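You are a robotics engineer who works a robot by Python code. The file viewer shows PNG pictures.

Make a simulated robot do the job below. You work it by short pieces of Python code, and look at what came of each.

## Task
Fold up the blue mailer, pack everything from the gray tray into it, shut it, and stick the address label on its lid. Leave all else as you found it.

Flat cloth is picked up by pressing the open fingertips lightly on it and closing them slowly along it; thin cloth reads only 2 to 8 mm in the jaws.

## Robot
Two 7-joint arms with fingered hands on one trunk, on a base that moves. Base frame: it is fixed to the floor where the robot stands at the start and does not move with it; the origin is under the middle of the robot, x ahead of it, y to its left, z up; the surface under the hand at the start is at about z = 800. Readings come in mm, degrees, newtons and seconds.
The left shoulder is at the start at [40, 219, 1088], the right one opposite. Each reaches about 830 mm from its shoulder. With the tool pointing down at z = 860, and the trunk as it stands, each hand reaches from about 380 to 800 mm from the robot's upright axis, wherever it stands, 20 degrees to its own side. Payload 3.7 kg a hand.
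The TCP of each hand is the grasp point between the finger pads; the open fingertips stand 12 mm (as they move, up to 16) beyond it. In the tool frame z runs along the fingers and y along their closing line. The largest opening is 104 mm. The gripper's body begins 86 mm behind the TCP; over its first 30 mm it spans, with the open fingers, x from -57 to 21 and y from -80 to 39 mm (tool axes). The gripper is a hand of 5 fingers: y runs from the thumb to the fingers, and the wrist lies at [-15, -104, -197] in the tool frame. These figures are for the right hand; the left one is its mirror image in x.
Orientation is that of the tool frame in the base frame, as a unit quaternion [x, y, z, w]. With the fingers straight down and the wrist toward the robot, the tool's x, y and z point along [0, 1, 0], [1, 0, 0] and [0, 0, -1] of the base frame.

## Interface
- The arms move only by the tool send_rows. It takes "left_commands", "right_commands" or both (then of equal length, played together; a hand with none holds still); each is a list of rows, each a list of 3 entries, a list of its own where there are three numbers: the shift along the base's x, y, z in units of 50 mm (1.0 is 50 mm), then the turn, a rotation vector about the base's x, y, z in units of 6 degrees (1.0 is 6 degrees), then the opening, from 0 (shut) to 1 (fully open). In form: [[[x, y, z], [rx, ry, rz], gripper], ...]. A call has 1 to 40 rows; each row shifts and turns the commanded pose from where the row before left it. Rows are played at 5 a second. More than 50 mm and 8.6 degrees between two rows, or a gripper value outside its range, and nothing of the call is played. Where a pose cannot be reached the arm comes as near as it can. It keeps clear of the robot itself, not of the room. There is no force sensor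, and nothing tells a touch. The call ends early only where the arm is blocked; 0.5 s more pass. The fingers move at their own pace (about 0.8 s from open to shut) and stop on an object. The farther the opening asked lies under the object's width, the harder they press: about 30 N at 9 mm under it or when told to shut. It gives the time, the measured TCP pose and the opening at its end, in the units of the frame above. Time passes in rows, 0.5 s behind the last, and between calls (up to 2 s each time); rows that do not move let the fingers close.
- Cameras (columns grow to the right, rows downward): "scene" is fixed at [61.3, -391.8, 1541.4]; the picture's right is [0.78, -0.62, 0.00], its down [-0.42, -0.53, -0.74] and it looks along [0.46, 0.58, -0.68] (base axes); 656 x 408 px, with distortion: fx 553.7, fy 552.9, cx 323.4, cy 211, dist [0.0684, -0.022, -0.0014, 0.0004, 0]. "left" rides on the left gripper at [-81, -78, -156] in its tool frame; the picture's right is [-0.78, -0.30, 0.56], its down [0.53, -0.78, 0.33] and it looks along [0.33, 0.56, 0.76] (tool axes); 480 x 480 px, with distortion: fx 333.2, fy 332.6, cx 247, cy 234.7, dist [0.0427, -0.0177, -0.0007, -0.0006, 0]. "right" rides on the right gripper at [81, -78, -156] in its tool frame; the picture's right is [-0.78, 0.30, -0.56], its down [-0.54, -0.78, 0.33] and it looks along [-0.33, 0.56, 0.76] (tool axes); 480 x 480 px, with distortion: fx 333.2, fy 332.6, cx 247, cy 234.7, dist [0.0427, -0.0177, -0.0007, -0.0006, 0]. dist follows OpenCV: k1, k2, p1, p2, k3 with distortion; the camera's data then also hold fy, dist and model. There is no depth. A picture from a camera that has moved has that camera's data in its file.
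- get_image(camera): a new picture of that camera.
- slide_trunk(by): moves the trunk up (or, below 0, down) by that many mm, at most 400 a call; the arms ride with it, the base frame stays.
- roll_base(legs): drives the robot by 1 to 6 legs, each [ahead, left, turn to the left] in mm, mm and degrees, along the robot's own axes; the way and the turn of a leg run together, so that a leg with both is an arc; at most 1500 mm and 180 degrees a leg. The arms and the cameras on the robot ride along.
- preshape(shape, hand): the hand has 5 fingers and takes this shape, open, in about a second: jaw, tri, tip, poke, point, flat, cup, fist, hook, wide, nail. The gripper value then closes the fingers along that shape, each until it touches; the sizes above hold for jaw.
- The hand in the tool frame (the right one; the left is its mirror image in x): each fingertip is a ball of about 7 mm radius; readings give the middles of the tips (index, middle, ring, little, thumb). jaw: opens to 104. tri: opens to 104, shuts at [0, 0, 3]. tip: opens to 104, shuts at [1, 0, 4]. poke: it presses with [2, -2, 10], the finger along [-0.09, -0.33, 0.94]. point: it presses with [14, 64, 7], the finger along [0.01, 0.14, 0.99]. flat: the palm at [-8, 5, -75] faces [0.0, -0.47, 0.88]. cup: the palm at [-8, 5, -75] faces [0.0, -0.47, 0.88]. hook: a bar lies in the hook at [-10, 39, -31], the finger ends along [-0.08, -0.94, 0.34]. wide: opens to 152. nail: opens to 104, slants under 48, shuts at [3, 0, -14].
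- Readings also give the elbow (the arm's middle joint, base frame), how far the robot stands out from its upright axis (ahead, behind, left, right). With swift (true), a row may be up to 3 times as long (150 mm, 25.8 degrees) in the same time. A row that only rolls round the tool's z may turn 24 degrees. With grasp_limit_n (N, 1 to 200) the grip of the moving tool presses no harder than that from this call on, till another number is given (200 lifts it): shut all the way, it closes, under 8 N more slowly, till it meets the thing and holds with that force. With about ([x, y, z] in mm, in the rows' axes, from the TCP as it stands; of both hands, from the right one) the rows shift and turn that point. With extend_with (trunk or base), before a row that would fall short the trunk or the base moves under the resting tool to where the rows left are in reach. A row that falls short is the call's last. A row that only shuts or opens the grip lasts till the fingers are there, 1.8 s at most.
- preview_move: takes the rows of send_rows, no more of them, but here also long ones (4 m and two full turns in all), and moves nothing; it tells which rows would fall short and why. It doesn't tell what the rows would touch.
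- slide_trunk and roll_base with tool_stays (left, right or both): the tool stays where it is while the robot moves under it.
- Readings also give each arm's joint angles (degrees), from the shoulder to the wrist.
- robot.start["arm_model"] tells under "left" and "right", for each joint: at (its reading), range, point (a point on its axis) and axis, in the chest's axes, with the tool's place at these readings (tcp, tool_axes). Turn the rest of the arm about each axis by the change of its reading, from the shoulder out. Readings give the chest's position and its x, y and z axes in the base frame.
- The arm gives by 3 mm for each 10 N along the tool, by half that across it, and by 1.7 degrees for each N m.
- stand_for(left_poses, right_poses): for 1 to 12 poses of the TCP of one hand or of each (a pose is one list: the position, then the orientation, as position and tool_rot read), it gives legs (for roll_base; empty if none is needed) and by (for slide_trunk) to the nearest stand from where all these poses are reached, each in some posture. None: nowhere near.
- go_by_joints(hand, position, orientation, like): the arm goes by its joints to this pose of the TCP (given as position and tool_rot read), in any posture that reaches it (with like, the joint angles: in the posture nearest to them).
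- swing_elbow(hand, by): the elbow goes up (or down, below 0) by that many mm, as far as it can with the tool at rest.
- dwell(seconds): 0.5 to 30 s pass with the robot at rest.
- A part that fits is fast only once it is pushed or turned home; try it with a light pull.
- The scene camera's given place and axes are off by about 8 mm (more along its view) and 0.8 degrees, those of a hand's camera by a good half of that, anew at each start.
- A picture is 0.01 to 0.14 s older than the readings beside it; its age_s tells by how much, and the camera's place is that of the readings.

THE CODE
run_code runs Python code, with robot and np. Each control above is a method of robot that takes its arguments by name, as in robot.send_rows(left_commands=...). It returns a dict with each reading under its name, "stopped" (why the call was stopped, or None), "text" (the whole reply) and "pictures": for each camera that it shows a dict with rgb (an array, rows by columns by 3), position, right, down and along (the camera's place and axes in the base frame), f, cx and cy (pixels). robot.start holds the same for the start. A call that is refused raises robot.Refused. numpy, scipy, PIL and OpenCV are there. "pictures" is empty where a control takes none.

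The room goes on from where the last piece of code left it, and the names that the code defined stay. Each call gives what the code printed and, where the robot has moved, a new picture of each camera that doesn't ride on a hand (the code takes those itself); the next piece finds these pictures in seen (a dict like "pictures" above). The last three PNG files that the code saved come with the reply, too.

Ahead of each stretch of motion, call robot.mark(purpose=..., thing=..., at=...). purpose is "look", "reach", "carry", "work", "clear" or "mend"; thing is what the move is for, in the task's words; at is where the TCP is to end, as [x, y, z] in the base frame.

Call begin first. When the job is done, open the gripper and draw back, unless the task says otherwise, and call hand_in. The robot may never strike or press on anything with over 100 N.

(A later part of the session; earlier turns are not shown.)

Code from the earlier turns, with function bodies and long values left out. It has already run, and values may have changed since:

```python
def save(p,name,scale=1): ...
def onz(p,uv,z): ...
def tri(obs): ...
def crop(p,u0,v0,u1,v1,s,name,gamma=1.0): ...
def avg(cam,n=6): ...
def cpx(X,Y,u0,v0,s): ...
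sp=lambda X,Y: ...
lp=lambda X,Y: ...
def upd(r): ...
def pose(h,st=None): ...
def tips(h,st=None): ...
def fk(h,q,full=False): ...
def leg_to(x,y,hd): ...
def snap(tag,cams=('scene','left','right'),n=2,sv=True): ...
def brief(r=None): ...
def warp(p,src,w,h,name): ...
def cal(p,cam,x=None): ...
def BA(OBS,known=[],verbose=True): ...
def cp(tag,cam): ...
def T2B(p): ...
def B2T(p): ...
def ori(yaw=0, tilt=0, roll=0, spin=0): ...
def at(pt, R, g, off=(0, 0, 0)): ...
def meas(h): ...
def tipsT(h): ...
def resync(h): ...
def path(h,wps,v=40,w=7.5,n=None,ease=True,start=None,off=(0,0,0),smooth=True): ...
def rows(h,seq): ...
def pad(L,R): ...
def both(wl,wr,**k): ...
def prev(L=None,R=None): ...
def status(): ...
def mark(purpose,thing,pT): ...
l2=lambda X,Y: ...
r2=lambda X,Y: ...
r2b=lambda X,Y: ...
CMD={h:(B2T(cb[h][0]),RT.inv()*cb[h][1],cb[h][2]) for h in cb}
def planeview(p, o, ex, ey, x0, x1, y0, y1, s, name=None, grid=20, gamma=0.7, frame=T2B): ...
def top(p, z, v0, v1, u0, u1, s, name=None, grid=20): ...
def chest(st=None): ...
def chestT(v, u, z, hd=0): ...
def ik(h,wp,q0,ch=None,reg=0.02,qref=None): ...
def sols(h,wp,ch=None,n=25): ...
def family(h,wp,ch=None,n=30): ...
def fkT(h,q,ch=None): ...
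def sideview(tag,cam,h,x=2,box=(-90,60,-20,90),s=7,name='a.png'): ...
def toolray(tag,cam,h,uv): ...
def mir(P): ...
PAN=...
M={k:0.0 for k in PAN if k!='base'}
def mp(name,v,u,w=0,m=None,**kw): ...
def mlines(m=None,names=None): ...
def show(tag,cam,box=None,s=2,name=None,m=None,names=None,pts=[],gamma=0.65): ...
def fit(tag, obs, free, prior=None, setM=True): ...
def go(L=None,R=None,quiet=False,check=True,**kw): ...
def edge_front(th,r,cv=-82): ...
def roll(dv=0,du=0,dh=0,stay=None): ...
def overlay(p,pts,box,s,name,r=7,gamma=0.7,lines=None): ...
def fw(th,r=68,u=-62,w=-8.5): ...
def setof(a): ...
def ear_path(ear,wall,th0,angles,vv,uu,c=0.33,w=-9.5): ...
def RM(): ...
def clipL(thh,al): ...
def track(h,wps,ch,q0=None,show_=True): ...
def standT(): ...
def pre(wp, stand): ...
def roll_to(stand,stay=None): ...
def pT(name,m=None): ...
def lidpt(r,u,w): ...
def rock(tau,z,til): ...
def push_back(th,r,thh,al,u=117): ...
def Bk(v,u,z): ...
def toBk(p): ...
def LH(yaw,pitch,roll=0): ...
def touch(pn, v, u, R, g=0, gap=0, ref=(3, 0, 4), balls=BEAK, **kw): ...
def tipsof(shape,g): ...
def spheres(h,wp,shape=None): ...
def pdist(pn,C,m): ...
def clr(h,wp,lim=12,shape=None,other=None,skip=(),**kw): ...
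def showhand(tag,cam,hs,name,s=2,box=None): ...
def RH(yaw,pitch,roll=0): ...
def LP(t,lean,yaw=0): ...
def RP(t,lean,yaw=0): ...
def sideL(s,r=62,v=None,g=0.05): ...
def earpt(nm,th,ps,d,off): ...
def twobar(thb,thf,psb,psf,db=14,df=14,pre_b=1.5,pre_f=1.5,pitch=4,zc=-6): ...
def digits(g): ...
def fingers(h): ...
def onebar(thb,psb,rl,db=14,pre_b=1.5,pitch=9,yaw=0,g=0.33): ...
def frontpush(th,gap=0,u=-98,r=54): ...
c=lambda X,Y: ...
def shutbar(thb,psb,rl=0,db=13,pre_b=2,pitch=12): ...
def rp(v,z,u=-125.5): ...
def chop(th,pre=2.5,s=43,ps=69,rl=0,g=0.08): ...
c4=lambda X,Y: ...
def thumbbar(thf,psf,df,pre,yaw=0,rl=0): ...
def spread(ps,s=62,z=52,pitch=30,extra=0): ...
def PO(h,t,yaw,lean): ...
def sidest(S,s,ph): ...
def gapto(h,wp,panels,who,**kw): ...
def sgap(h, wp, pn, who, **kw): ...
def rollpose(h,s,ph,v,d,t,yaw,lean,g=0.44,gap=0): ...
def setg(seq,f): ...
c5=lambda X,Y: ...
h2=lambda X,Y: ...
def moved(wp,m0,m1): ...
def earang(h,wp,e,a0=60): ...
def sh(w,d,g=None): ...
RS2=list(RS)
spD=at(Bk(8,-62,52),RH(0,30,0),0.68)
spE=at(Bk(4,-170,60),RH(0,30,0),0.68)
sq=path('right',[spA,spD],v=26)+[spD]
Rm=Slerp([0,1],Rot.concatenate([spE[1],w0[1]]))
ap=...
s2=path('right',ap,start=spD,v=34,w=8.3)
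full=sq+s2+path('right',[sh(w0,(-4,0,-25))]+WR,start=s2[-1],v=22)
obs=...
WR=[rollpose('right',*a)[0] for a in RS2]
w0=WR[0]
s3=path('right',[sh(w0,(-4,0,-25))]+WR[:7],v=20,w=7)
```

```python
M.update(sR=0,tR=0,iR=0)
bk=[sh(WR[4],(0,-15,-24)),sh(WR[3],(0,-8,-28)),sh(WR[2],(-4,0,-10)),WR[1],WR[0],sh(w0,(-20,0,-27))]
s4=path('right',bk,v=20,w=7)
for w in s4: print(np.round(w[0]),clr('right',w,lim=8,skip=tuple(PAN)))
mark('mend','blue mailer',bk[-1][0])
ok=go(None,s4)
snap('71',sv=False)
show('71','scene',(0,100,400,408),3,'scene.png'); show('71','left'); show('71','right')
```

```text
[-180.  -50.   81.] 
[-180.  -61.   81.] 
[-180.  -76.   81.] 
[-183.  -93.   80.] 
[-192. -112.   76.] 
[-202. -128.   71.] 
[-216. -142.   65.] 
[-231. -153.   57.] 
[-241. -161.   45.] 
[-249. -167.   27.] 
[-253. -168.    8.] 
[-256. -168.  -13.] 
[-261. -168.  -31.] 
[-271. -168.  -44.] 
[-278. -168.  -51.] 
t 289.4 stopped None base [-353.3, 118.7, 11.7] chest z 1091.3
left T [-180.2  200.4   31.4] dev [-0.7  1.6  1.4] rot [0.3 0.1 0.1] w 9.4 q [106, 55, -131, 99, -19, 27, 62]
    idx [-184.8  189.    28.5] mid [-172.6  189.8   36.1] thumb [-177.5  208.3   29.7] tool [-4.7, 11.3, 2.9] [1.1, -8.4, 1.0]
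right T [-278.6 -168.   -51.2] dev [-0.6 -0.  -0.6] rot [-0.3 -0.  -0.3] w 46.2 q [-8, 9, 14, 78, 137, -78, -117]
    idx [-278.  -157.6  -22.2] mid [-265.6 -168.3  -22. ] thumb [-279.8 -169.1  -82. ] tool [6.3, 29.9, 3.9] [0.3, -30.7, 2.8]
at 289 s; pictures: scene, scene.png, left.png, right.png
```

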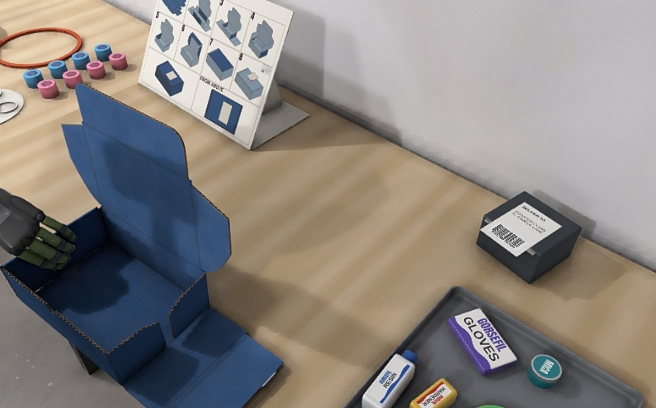

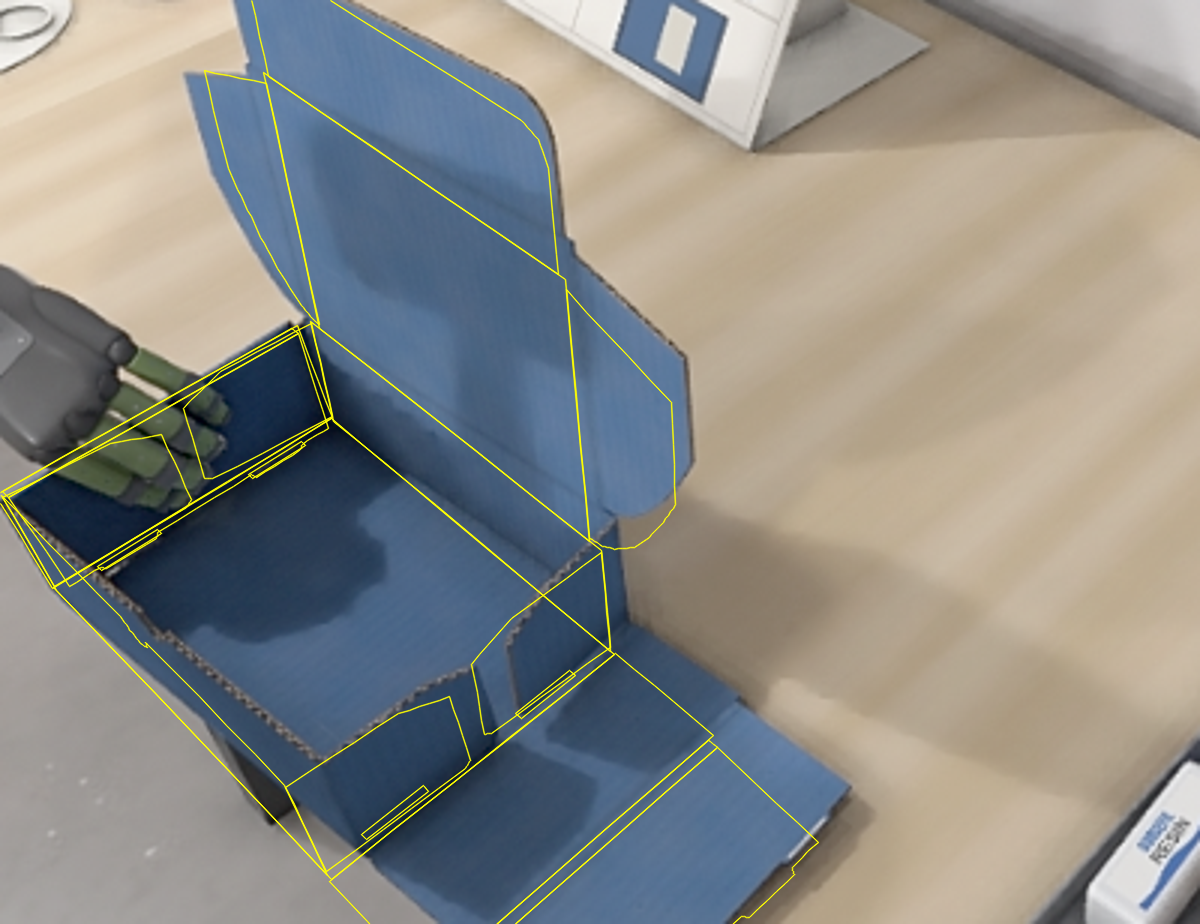

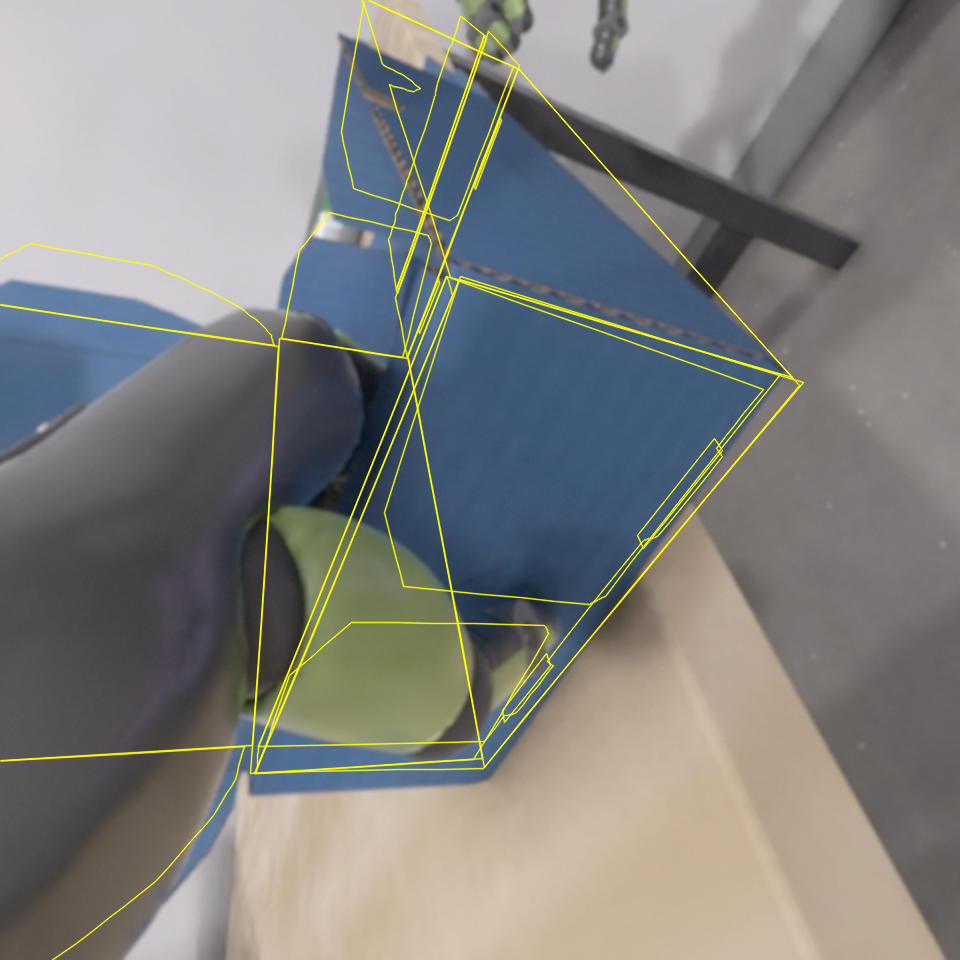

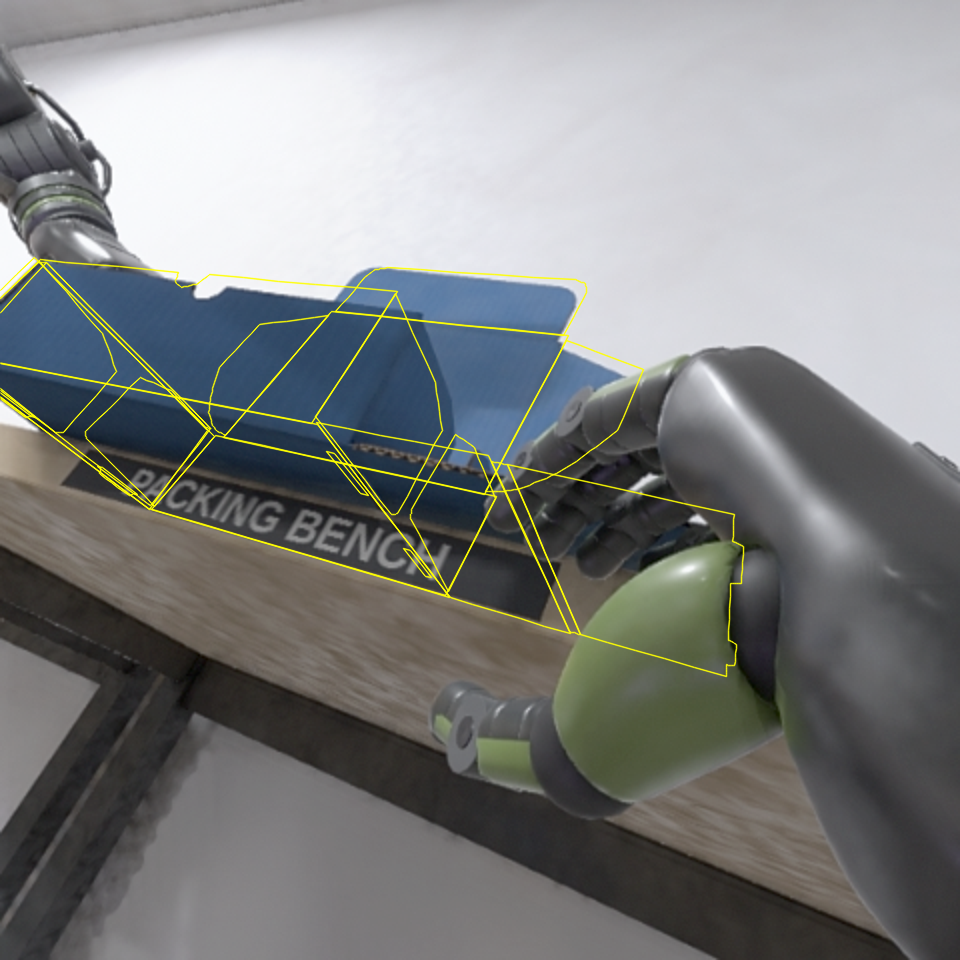

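```python
obs=[('scene','flL',301.5,190,c(185,73)),('scene','flR',301.5,-190,c(687,357)),('scene','flR',238.5,-190,c(694,462)),('scene','front',-163.5,-129.5,c(325,759)),
('scene','iR',79.6,-293,c(850,790)),('scene','sR',86.5,-210,c(739,697)),('scene','back',163.5,-129.5,c(617,517)),('scene','sR',86.5,-133,c(631,622)),
('right','front',-163.5,-129.5,h2(419,310)),('right','sR',-86.5,-133,h2(351,443)),('right','sL',-86.5,210,h2(41,263)),
('left','sL',86.5,133,h2(482,783)),('left','front',-163.5,-129.5,h2(340,37))]
fit('71',obs,['dv','du','yaw','back','front','lid','sR'])
show('71','scene',(130,250,260,380),7,'scene.png'); overlay(cp('71','scene'),[],(130,250,260,380),7,'a.png',gamma=0.6); show('71','left')
```

```text
{'dv': -166.9, 'du': 72.1, 'yaw': 2.8, 'back': 83.3, 'front': 88.9, 'lid': 1.3, 'sR': 0.1} res [1.5 3.7 2.5 2.2 0.2 0.6 1.4 1.1 4.5 4.5 2.6 2.4 4.9]
at 289 s; pictures: scene.png, a.png, left.png
```

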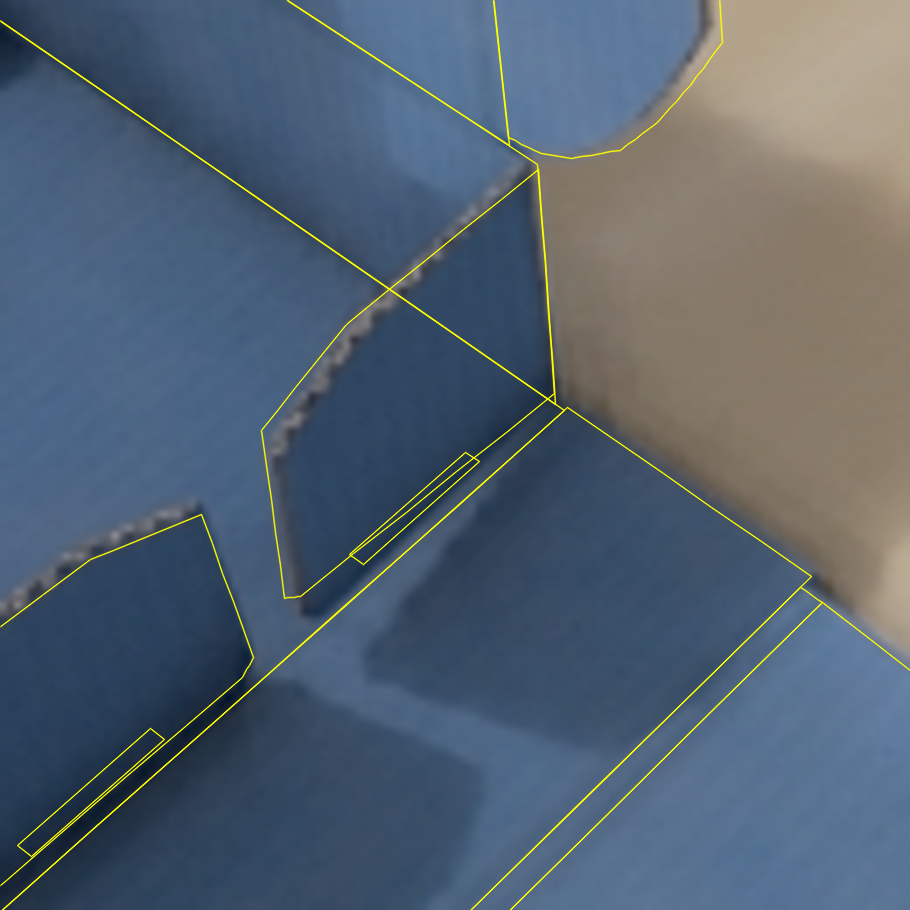

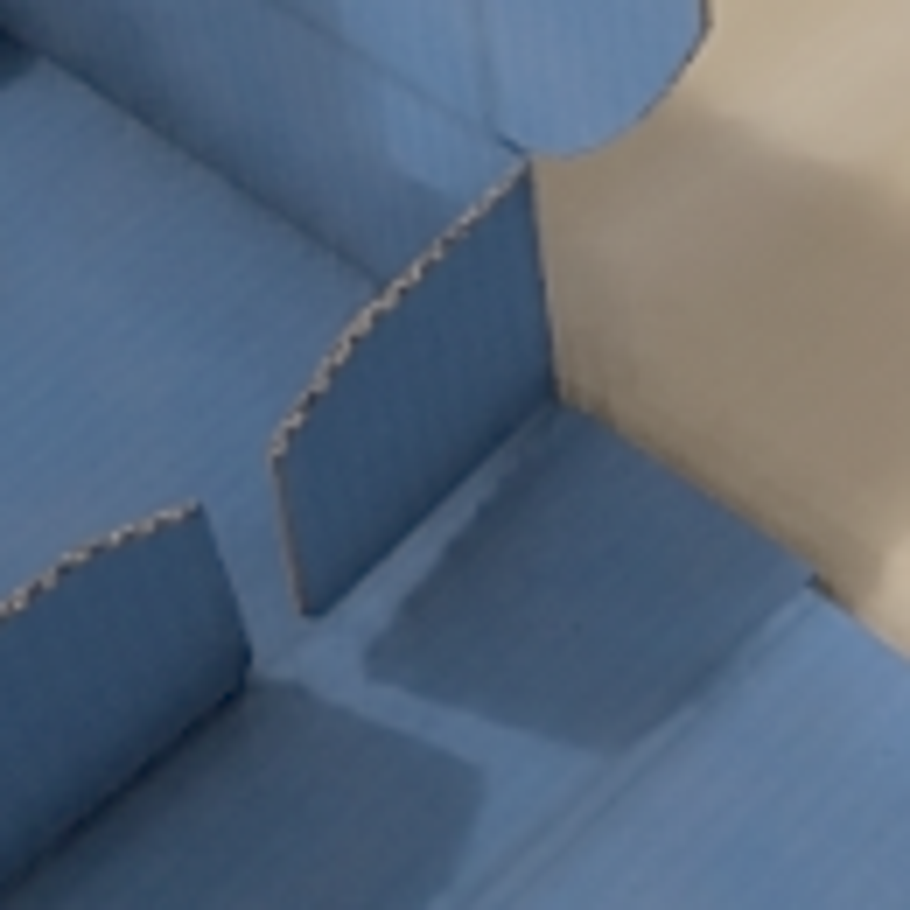

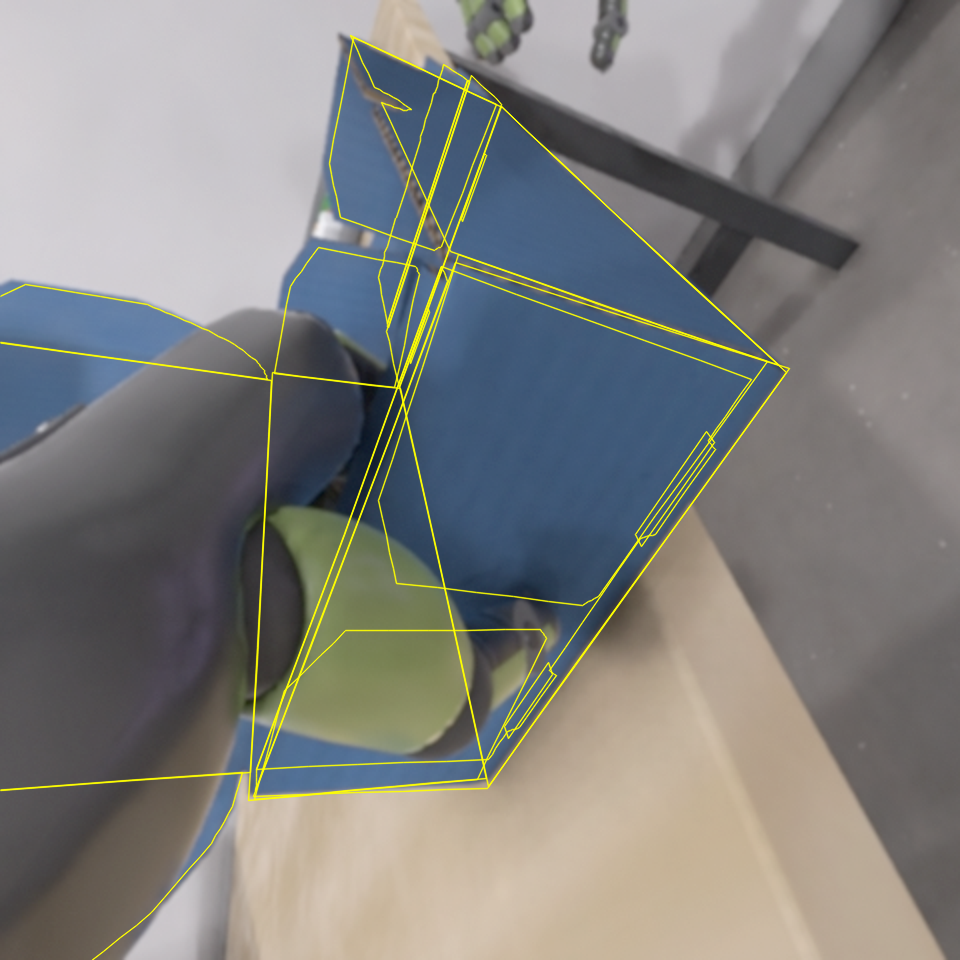

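```python
M.update(eBR=85,eFR=90)
Mold=dict(M); Mnew=dict(M,dv=-177.5,du=71,yaw=-1.6)
wl=moved(CMD['left'],Mold,Mnew); print(np.round(wl[0],1),np.round(CMD['left'][0],1))
M.update(Mnew)
a=path('left',[wl],n=3,ease=False)
o=(wl[0]+np.array([0,0,2]),wl[1],0.4)
Rh=PO('left',1,0,6)
tp=tipsof('jaw',0.5)*[-1,1,1]
low=min(Rh.apply(tp)[:,2]); print(np.round(Rh.apply(tp),1))
hold=at(Bk(8,28,2+7-low),Rh,0.5)
wps=[sh(o,(0,0,45),0.5),(Bk(0,112,104),PO('left',6,-2,18),0.5),(Bk(5,50,92),Rh,0.5),sh(hold,(0,0,30)),sh(hold,(0,0,-6))]
b=path('left',wps,start=o,v=30)
for w in [o]+b: print(np.round(w[0]),round(w[2],2),clr('left',w,lim=8))
WR=[rollpose('right',*a_)[0] for a_ in RS2]
for w in WR[4:]: print(clr('right',w,lim=30,other=hold,skip=tuple(PAN)))
t=prev(a+[o]+b)
```

```text
[-180.3  198.3   30. ] [-179.5  198.8   30. ]
[[ -6.6 -32.9  -3.5]
 [ 10.4 -33.4  -2.3]
 [ 26.3 -34.7   3.5]
 [ 39.6 -34.3  20.4]
 [  1.3  33.9  -3.1]]
[-180.  198.   32.] 0.4 tL:idx1 6, iL:idx1 6
[-180.  198.   47.] 0.43 
[-180.  198.   71.] 0.48 
[-178.  195.   93.] 0.5 
[-174.  183.  104.] 0.5 
[-173.  156.  101.] 0.5 
[-171.  125.   94.] 0.5 
[-170.  108.   75.] 0.5 
[-169.   99.   44.] 0.5 
[-169.   99.   20.] 0.5 base:idx6 7
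[-169.   99.    7.] 0.5 base:idx6 -6, BENCH:idx6 -4





BENCH:th6 21
every row is in reach
left fingertips at the last pose, as now bent (base frame): [[134.0, 289.0, 805.0], [148.0, 292.0, 807.0], [164.0, 297.0, 812.0], [179.0, 298.0, 824.0], [136.0, 308.0, 807.0]]
at 289 s; pictures: scene
```

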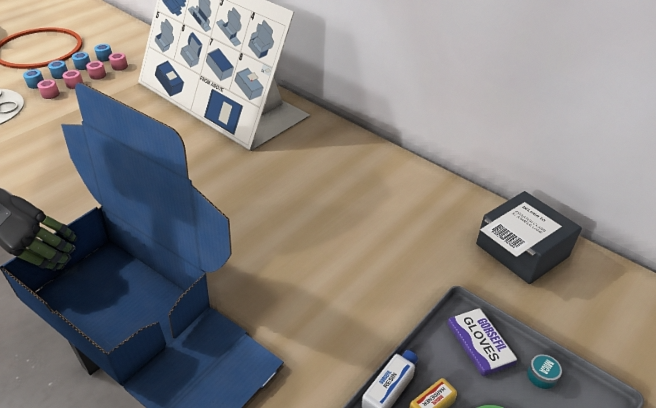

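```python
mark('mend','blue mailer',hold[0])
ok=go(a+[o]+b[:7])
snap('72',sv=False)
show('72','scene',(0,100,400,408),3,'scene.png'); show('72','left'); show('72','right')
```

```text
t 292.2 stopped None base [-353.3, 118.7, 11.7] chest z 1091.5
left T [-169.9  108.1   75.9] dev [-0.1  0.4  0.6] rot [ 0.2 -0.   0.1] w 50.4 q [112, 31, -129, 87, -31, 41, 108]
    idx [-176.2   74.8   72.3] mid [-159.4   74.5   74.7] thumb [-167.8  139.2   71.8] tool [-5.7, 33.4, 3.5] [0.9, -31.2, 3.8]
right T [-278.2 -167.9  -51. ] dev [-0.1 -0.  -0.4] rot [-0.4  0.1 -0.2] w 46.2 q [-8, 9, 14, 78, 137, -78, -117]
    idx [-277.5 -157.6  -22. ] mid [-265.1 -168.3  -21.8] thumb [-279.4 -169.1  -81.8] tool [6.3, 29.9, 3.9] [0.3, -30.7, 2.8]
at 292 s; pictures: scene, scene.png, left.png, right.png
```

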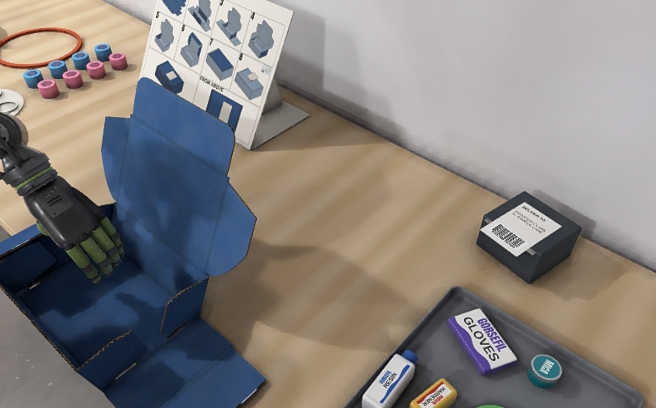

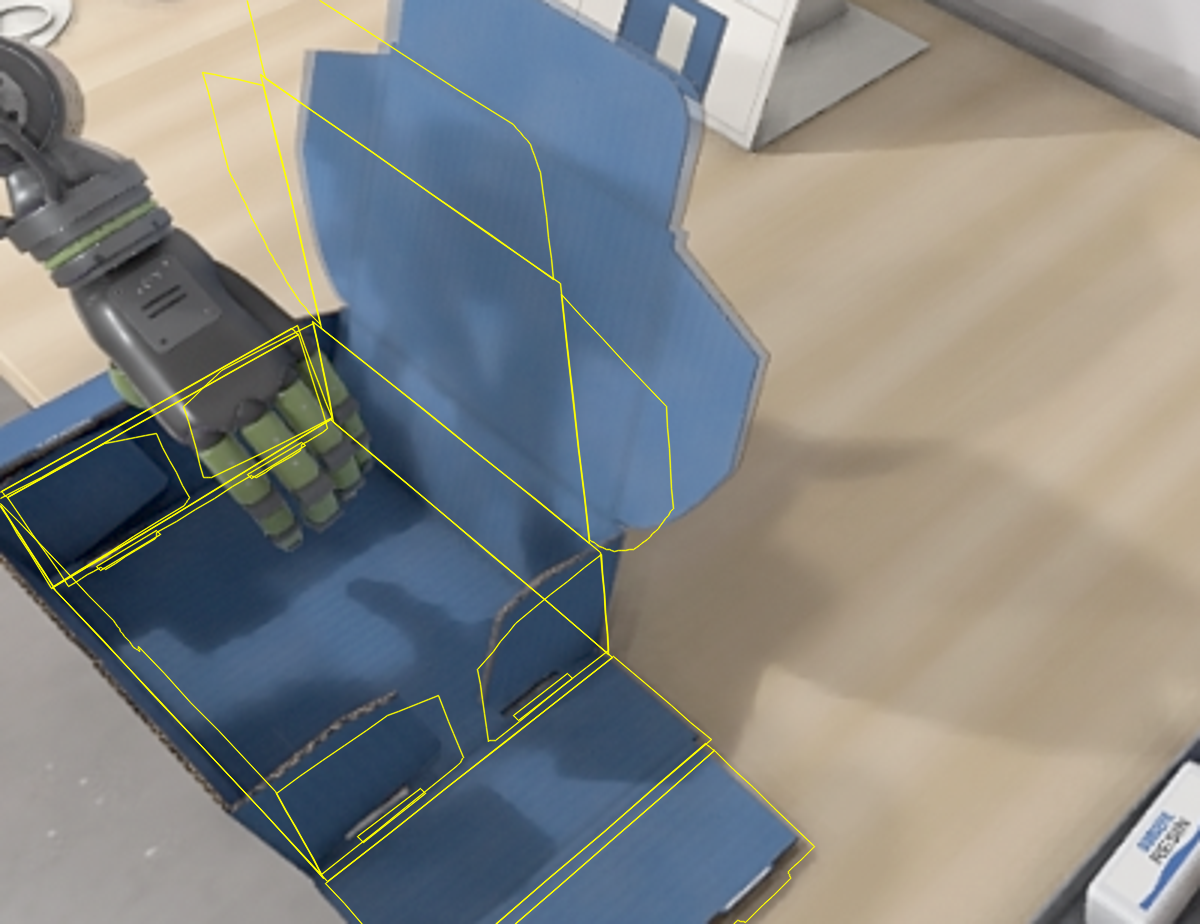

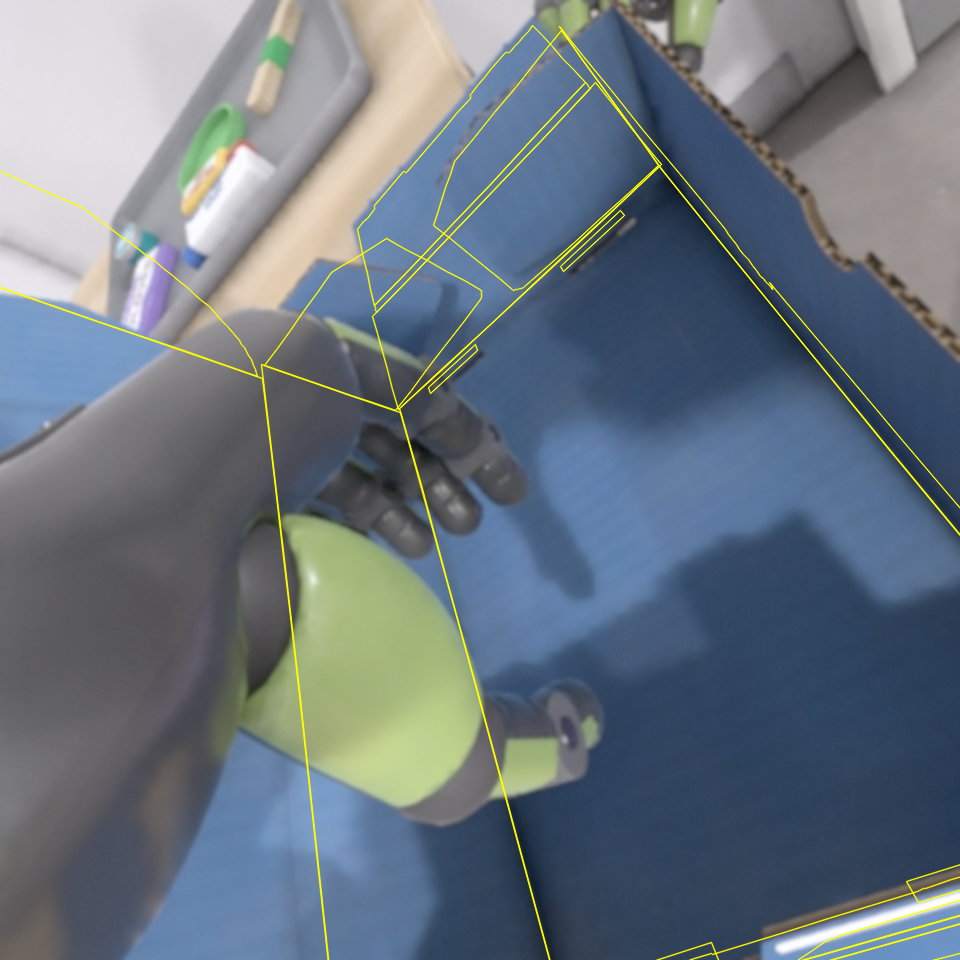

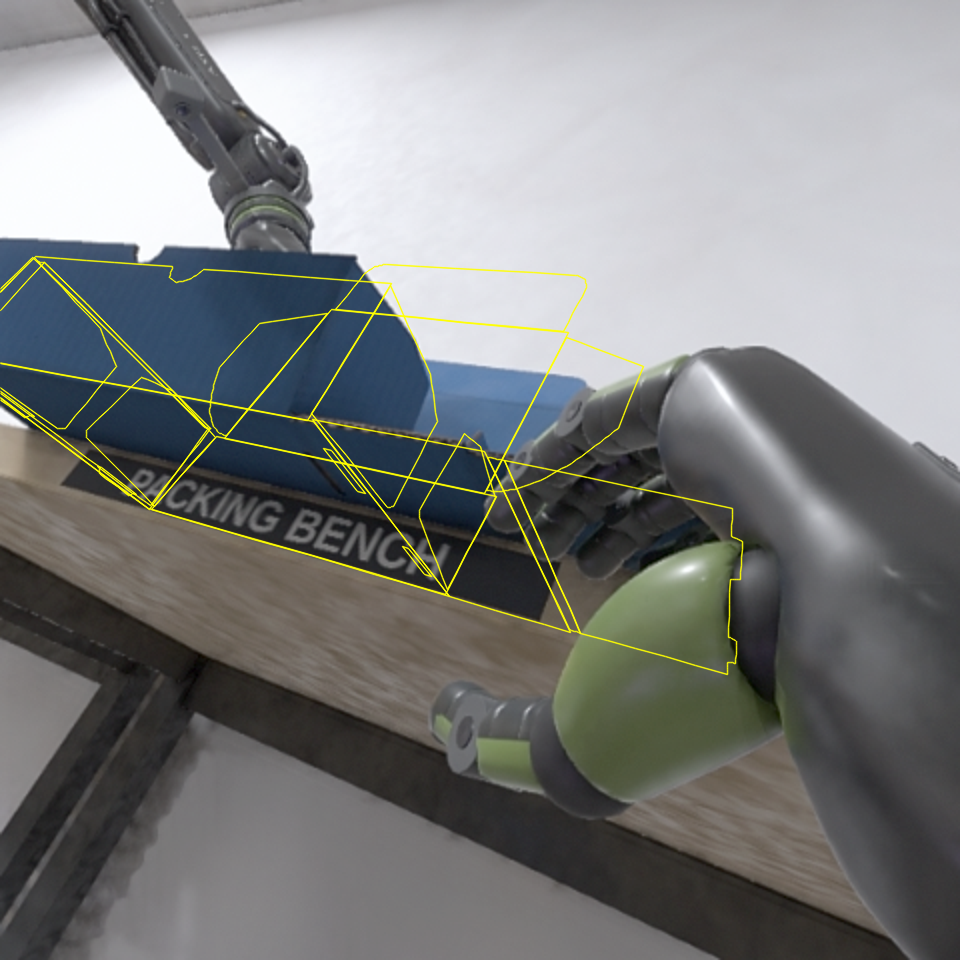

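```python
snap('73',sv=False,n=3)
from PIL import Image
def tile(specs,name,s=5,gamma=0.45,cols=3):
    ims=[]
    for tag,cam,box in specs:
        a=cp(tag,cam)['rgb'][box[1]:box[3],box[0]:box[2]].astype(float)/255
        ims.append(np.array(Image.fromarray((np.clip(a,0,1)**gamma*255).astype(np.uint8)).resize((a.shape[1]*s,a.shape[0]*s),Image.BICUBIC)))
    while len(ims)%cols: ims.append(ims[0]*0)
    Image.fromarray(np.vstack([np.hstack(ims[i:i+cols]) for i in range(0,len(ims),cols)])).save(name)
tile([(t,'scene',(10,195,130,305)) for t in('67','69','71','73')],'a.png',6,cols=2)
save(cp('73','scene'),'scene.png',2); save(cp('73','left'),'left.png',2)
```

```text
at 292 s; pictures: a.png, scene.png, left.png
```

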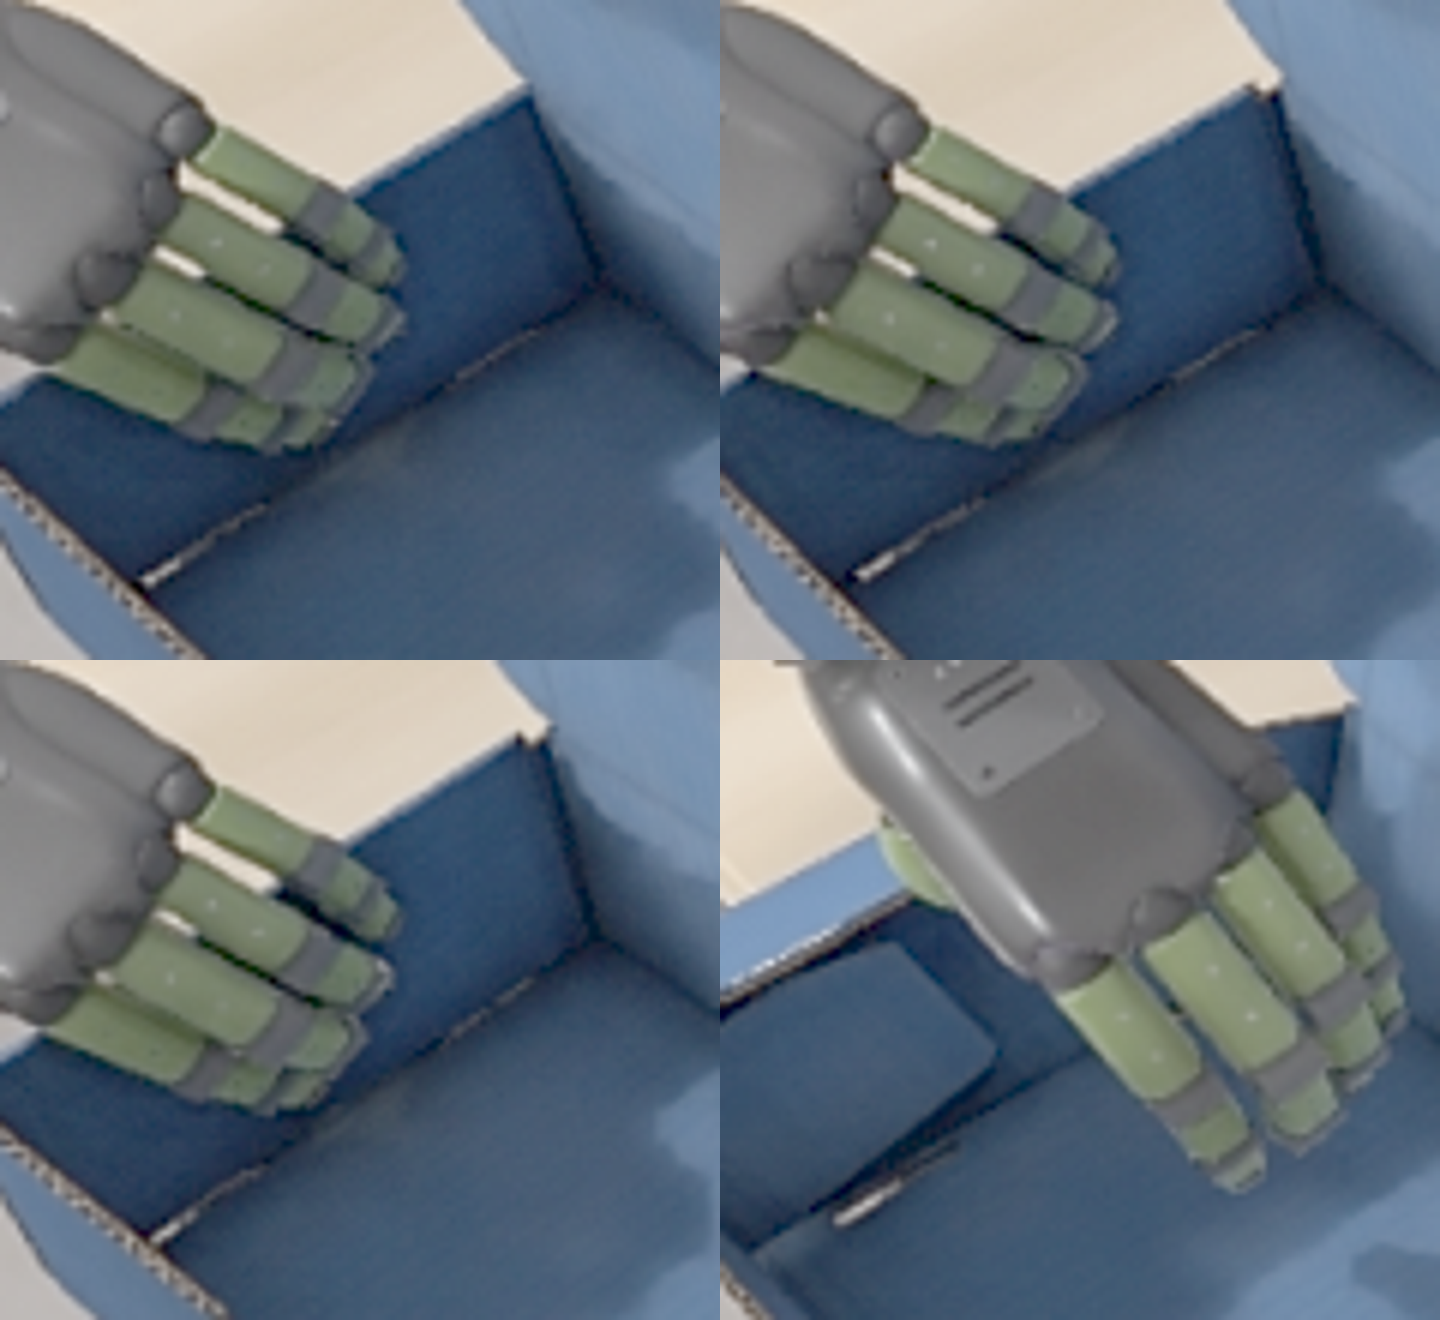

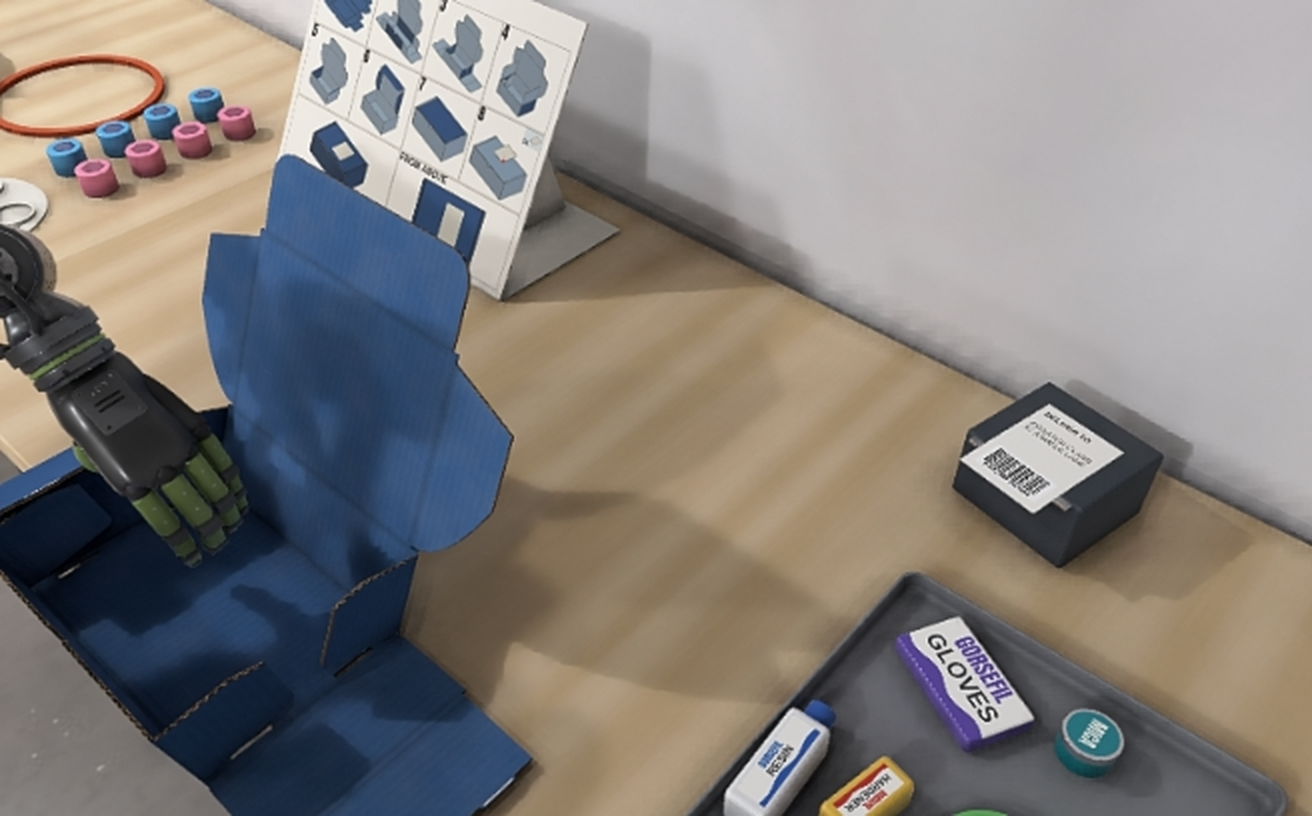

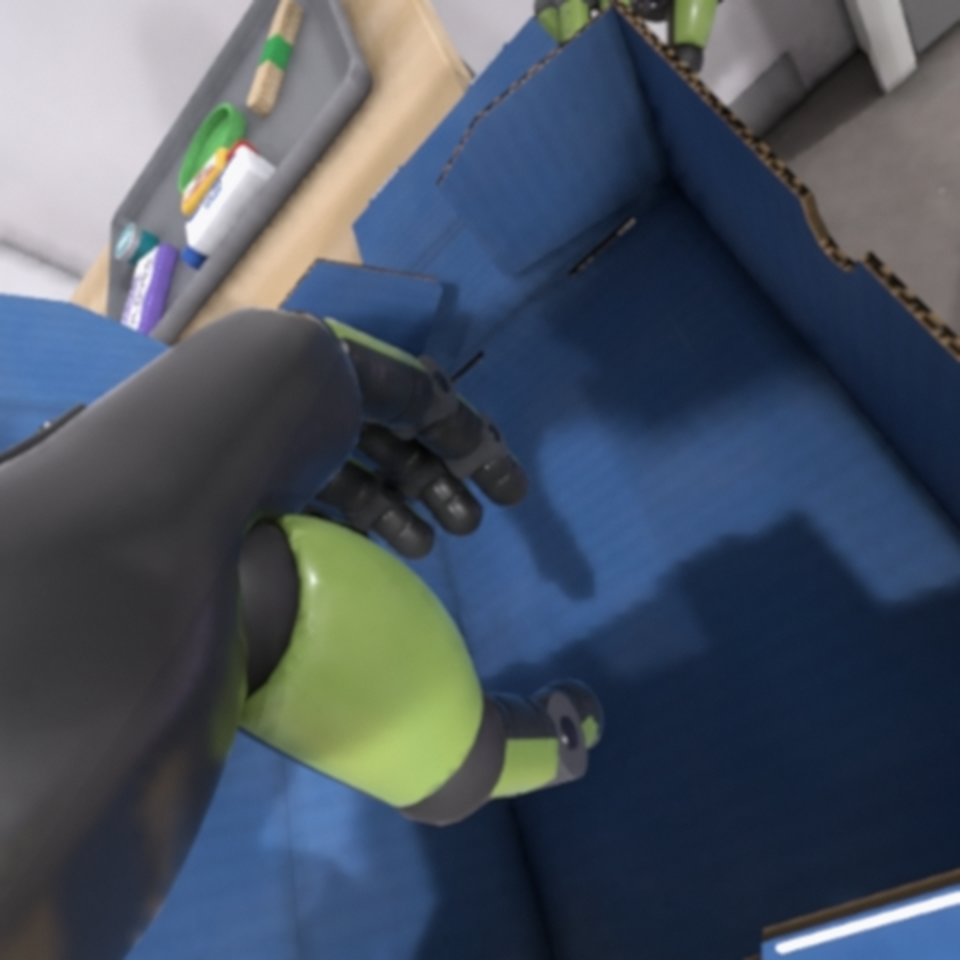

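```python
tile([('73','left',(360,400,480,480)),('73','left',(240,80,360,160)),('73','scene',(190,335,310,408+7)) if False else ('73','scene',(180,328,300,408)),('69','scene',(190,328,310,408))],'a.png',6,gamma=0.6,cols=2)
tile([('62','left',(300,160,380,240)),('63','left',(245,195,325,275)),('64','left',(195,140,275,220)),('65','left',(195,140,275,220)),('67','left',(190,95,270,175)),('70','left',(240,140,320,220))],'b.png',6,gamma=0.55,cols=3)
tile([('63','right',(70,270,170,430)),('64','right',(70,270,170,430)),('65','right',(70,270,170,430))],'c.png',5,gamma=0.4,cols=3)
```

```text
at 292 s; pictures: a.png, b.png, c.png
```

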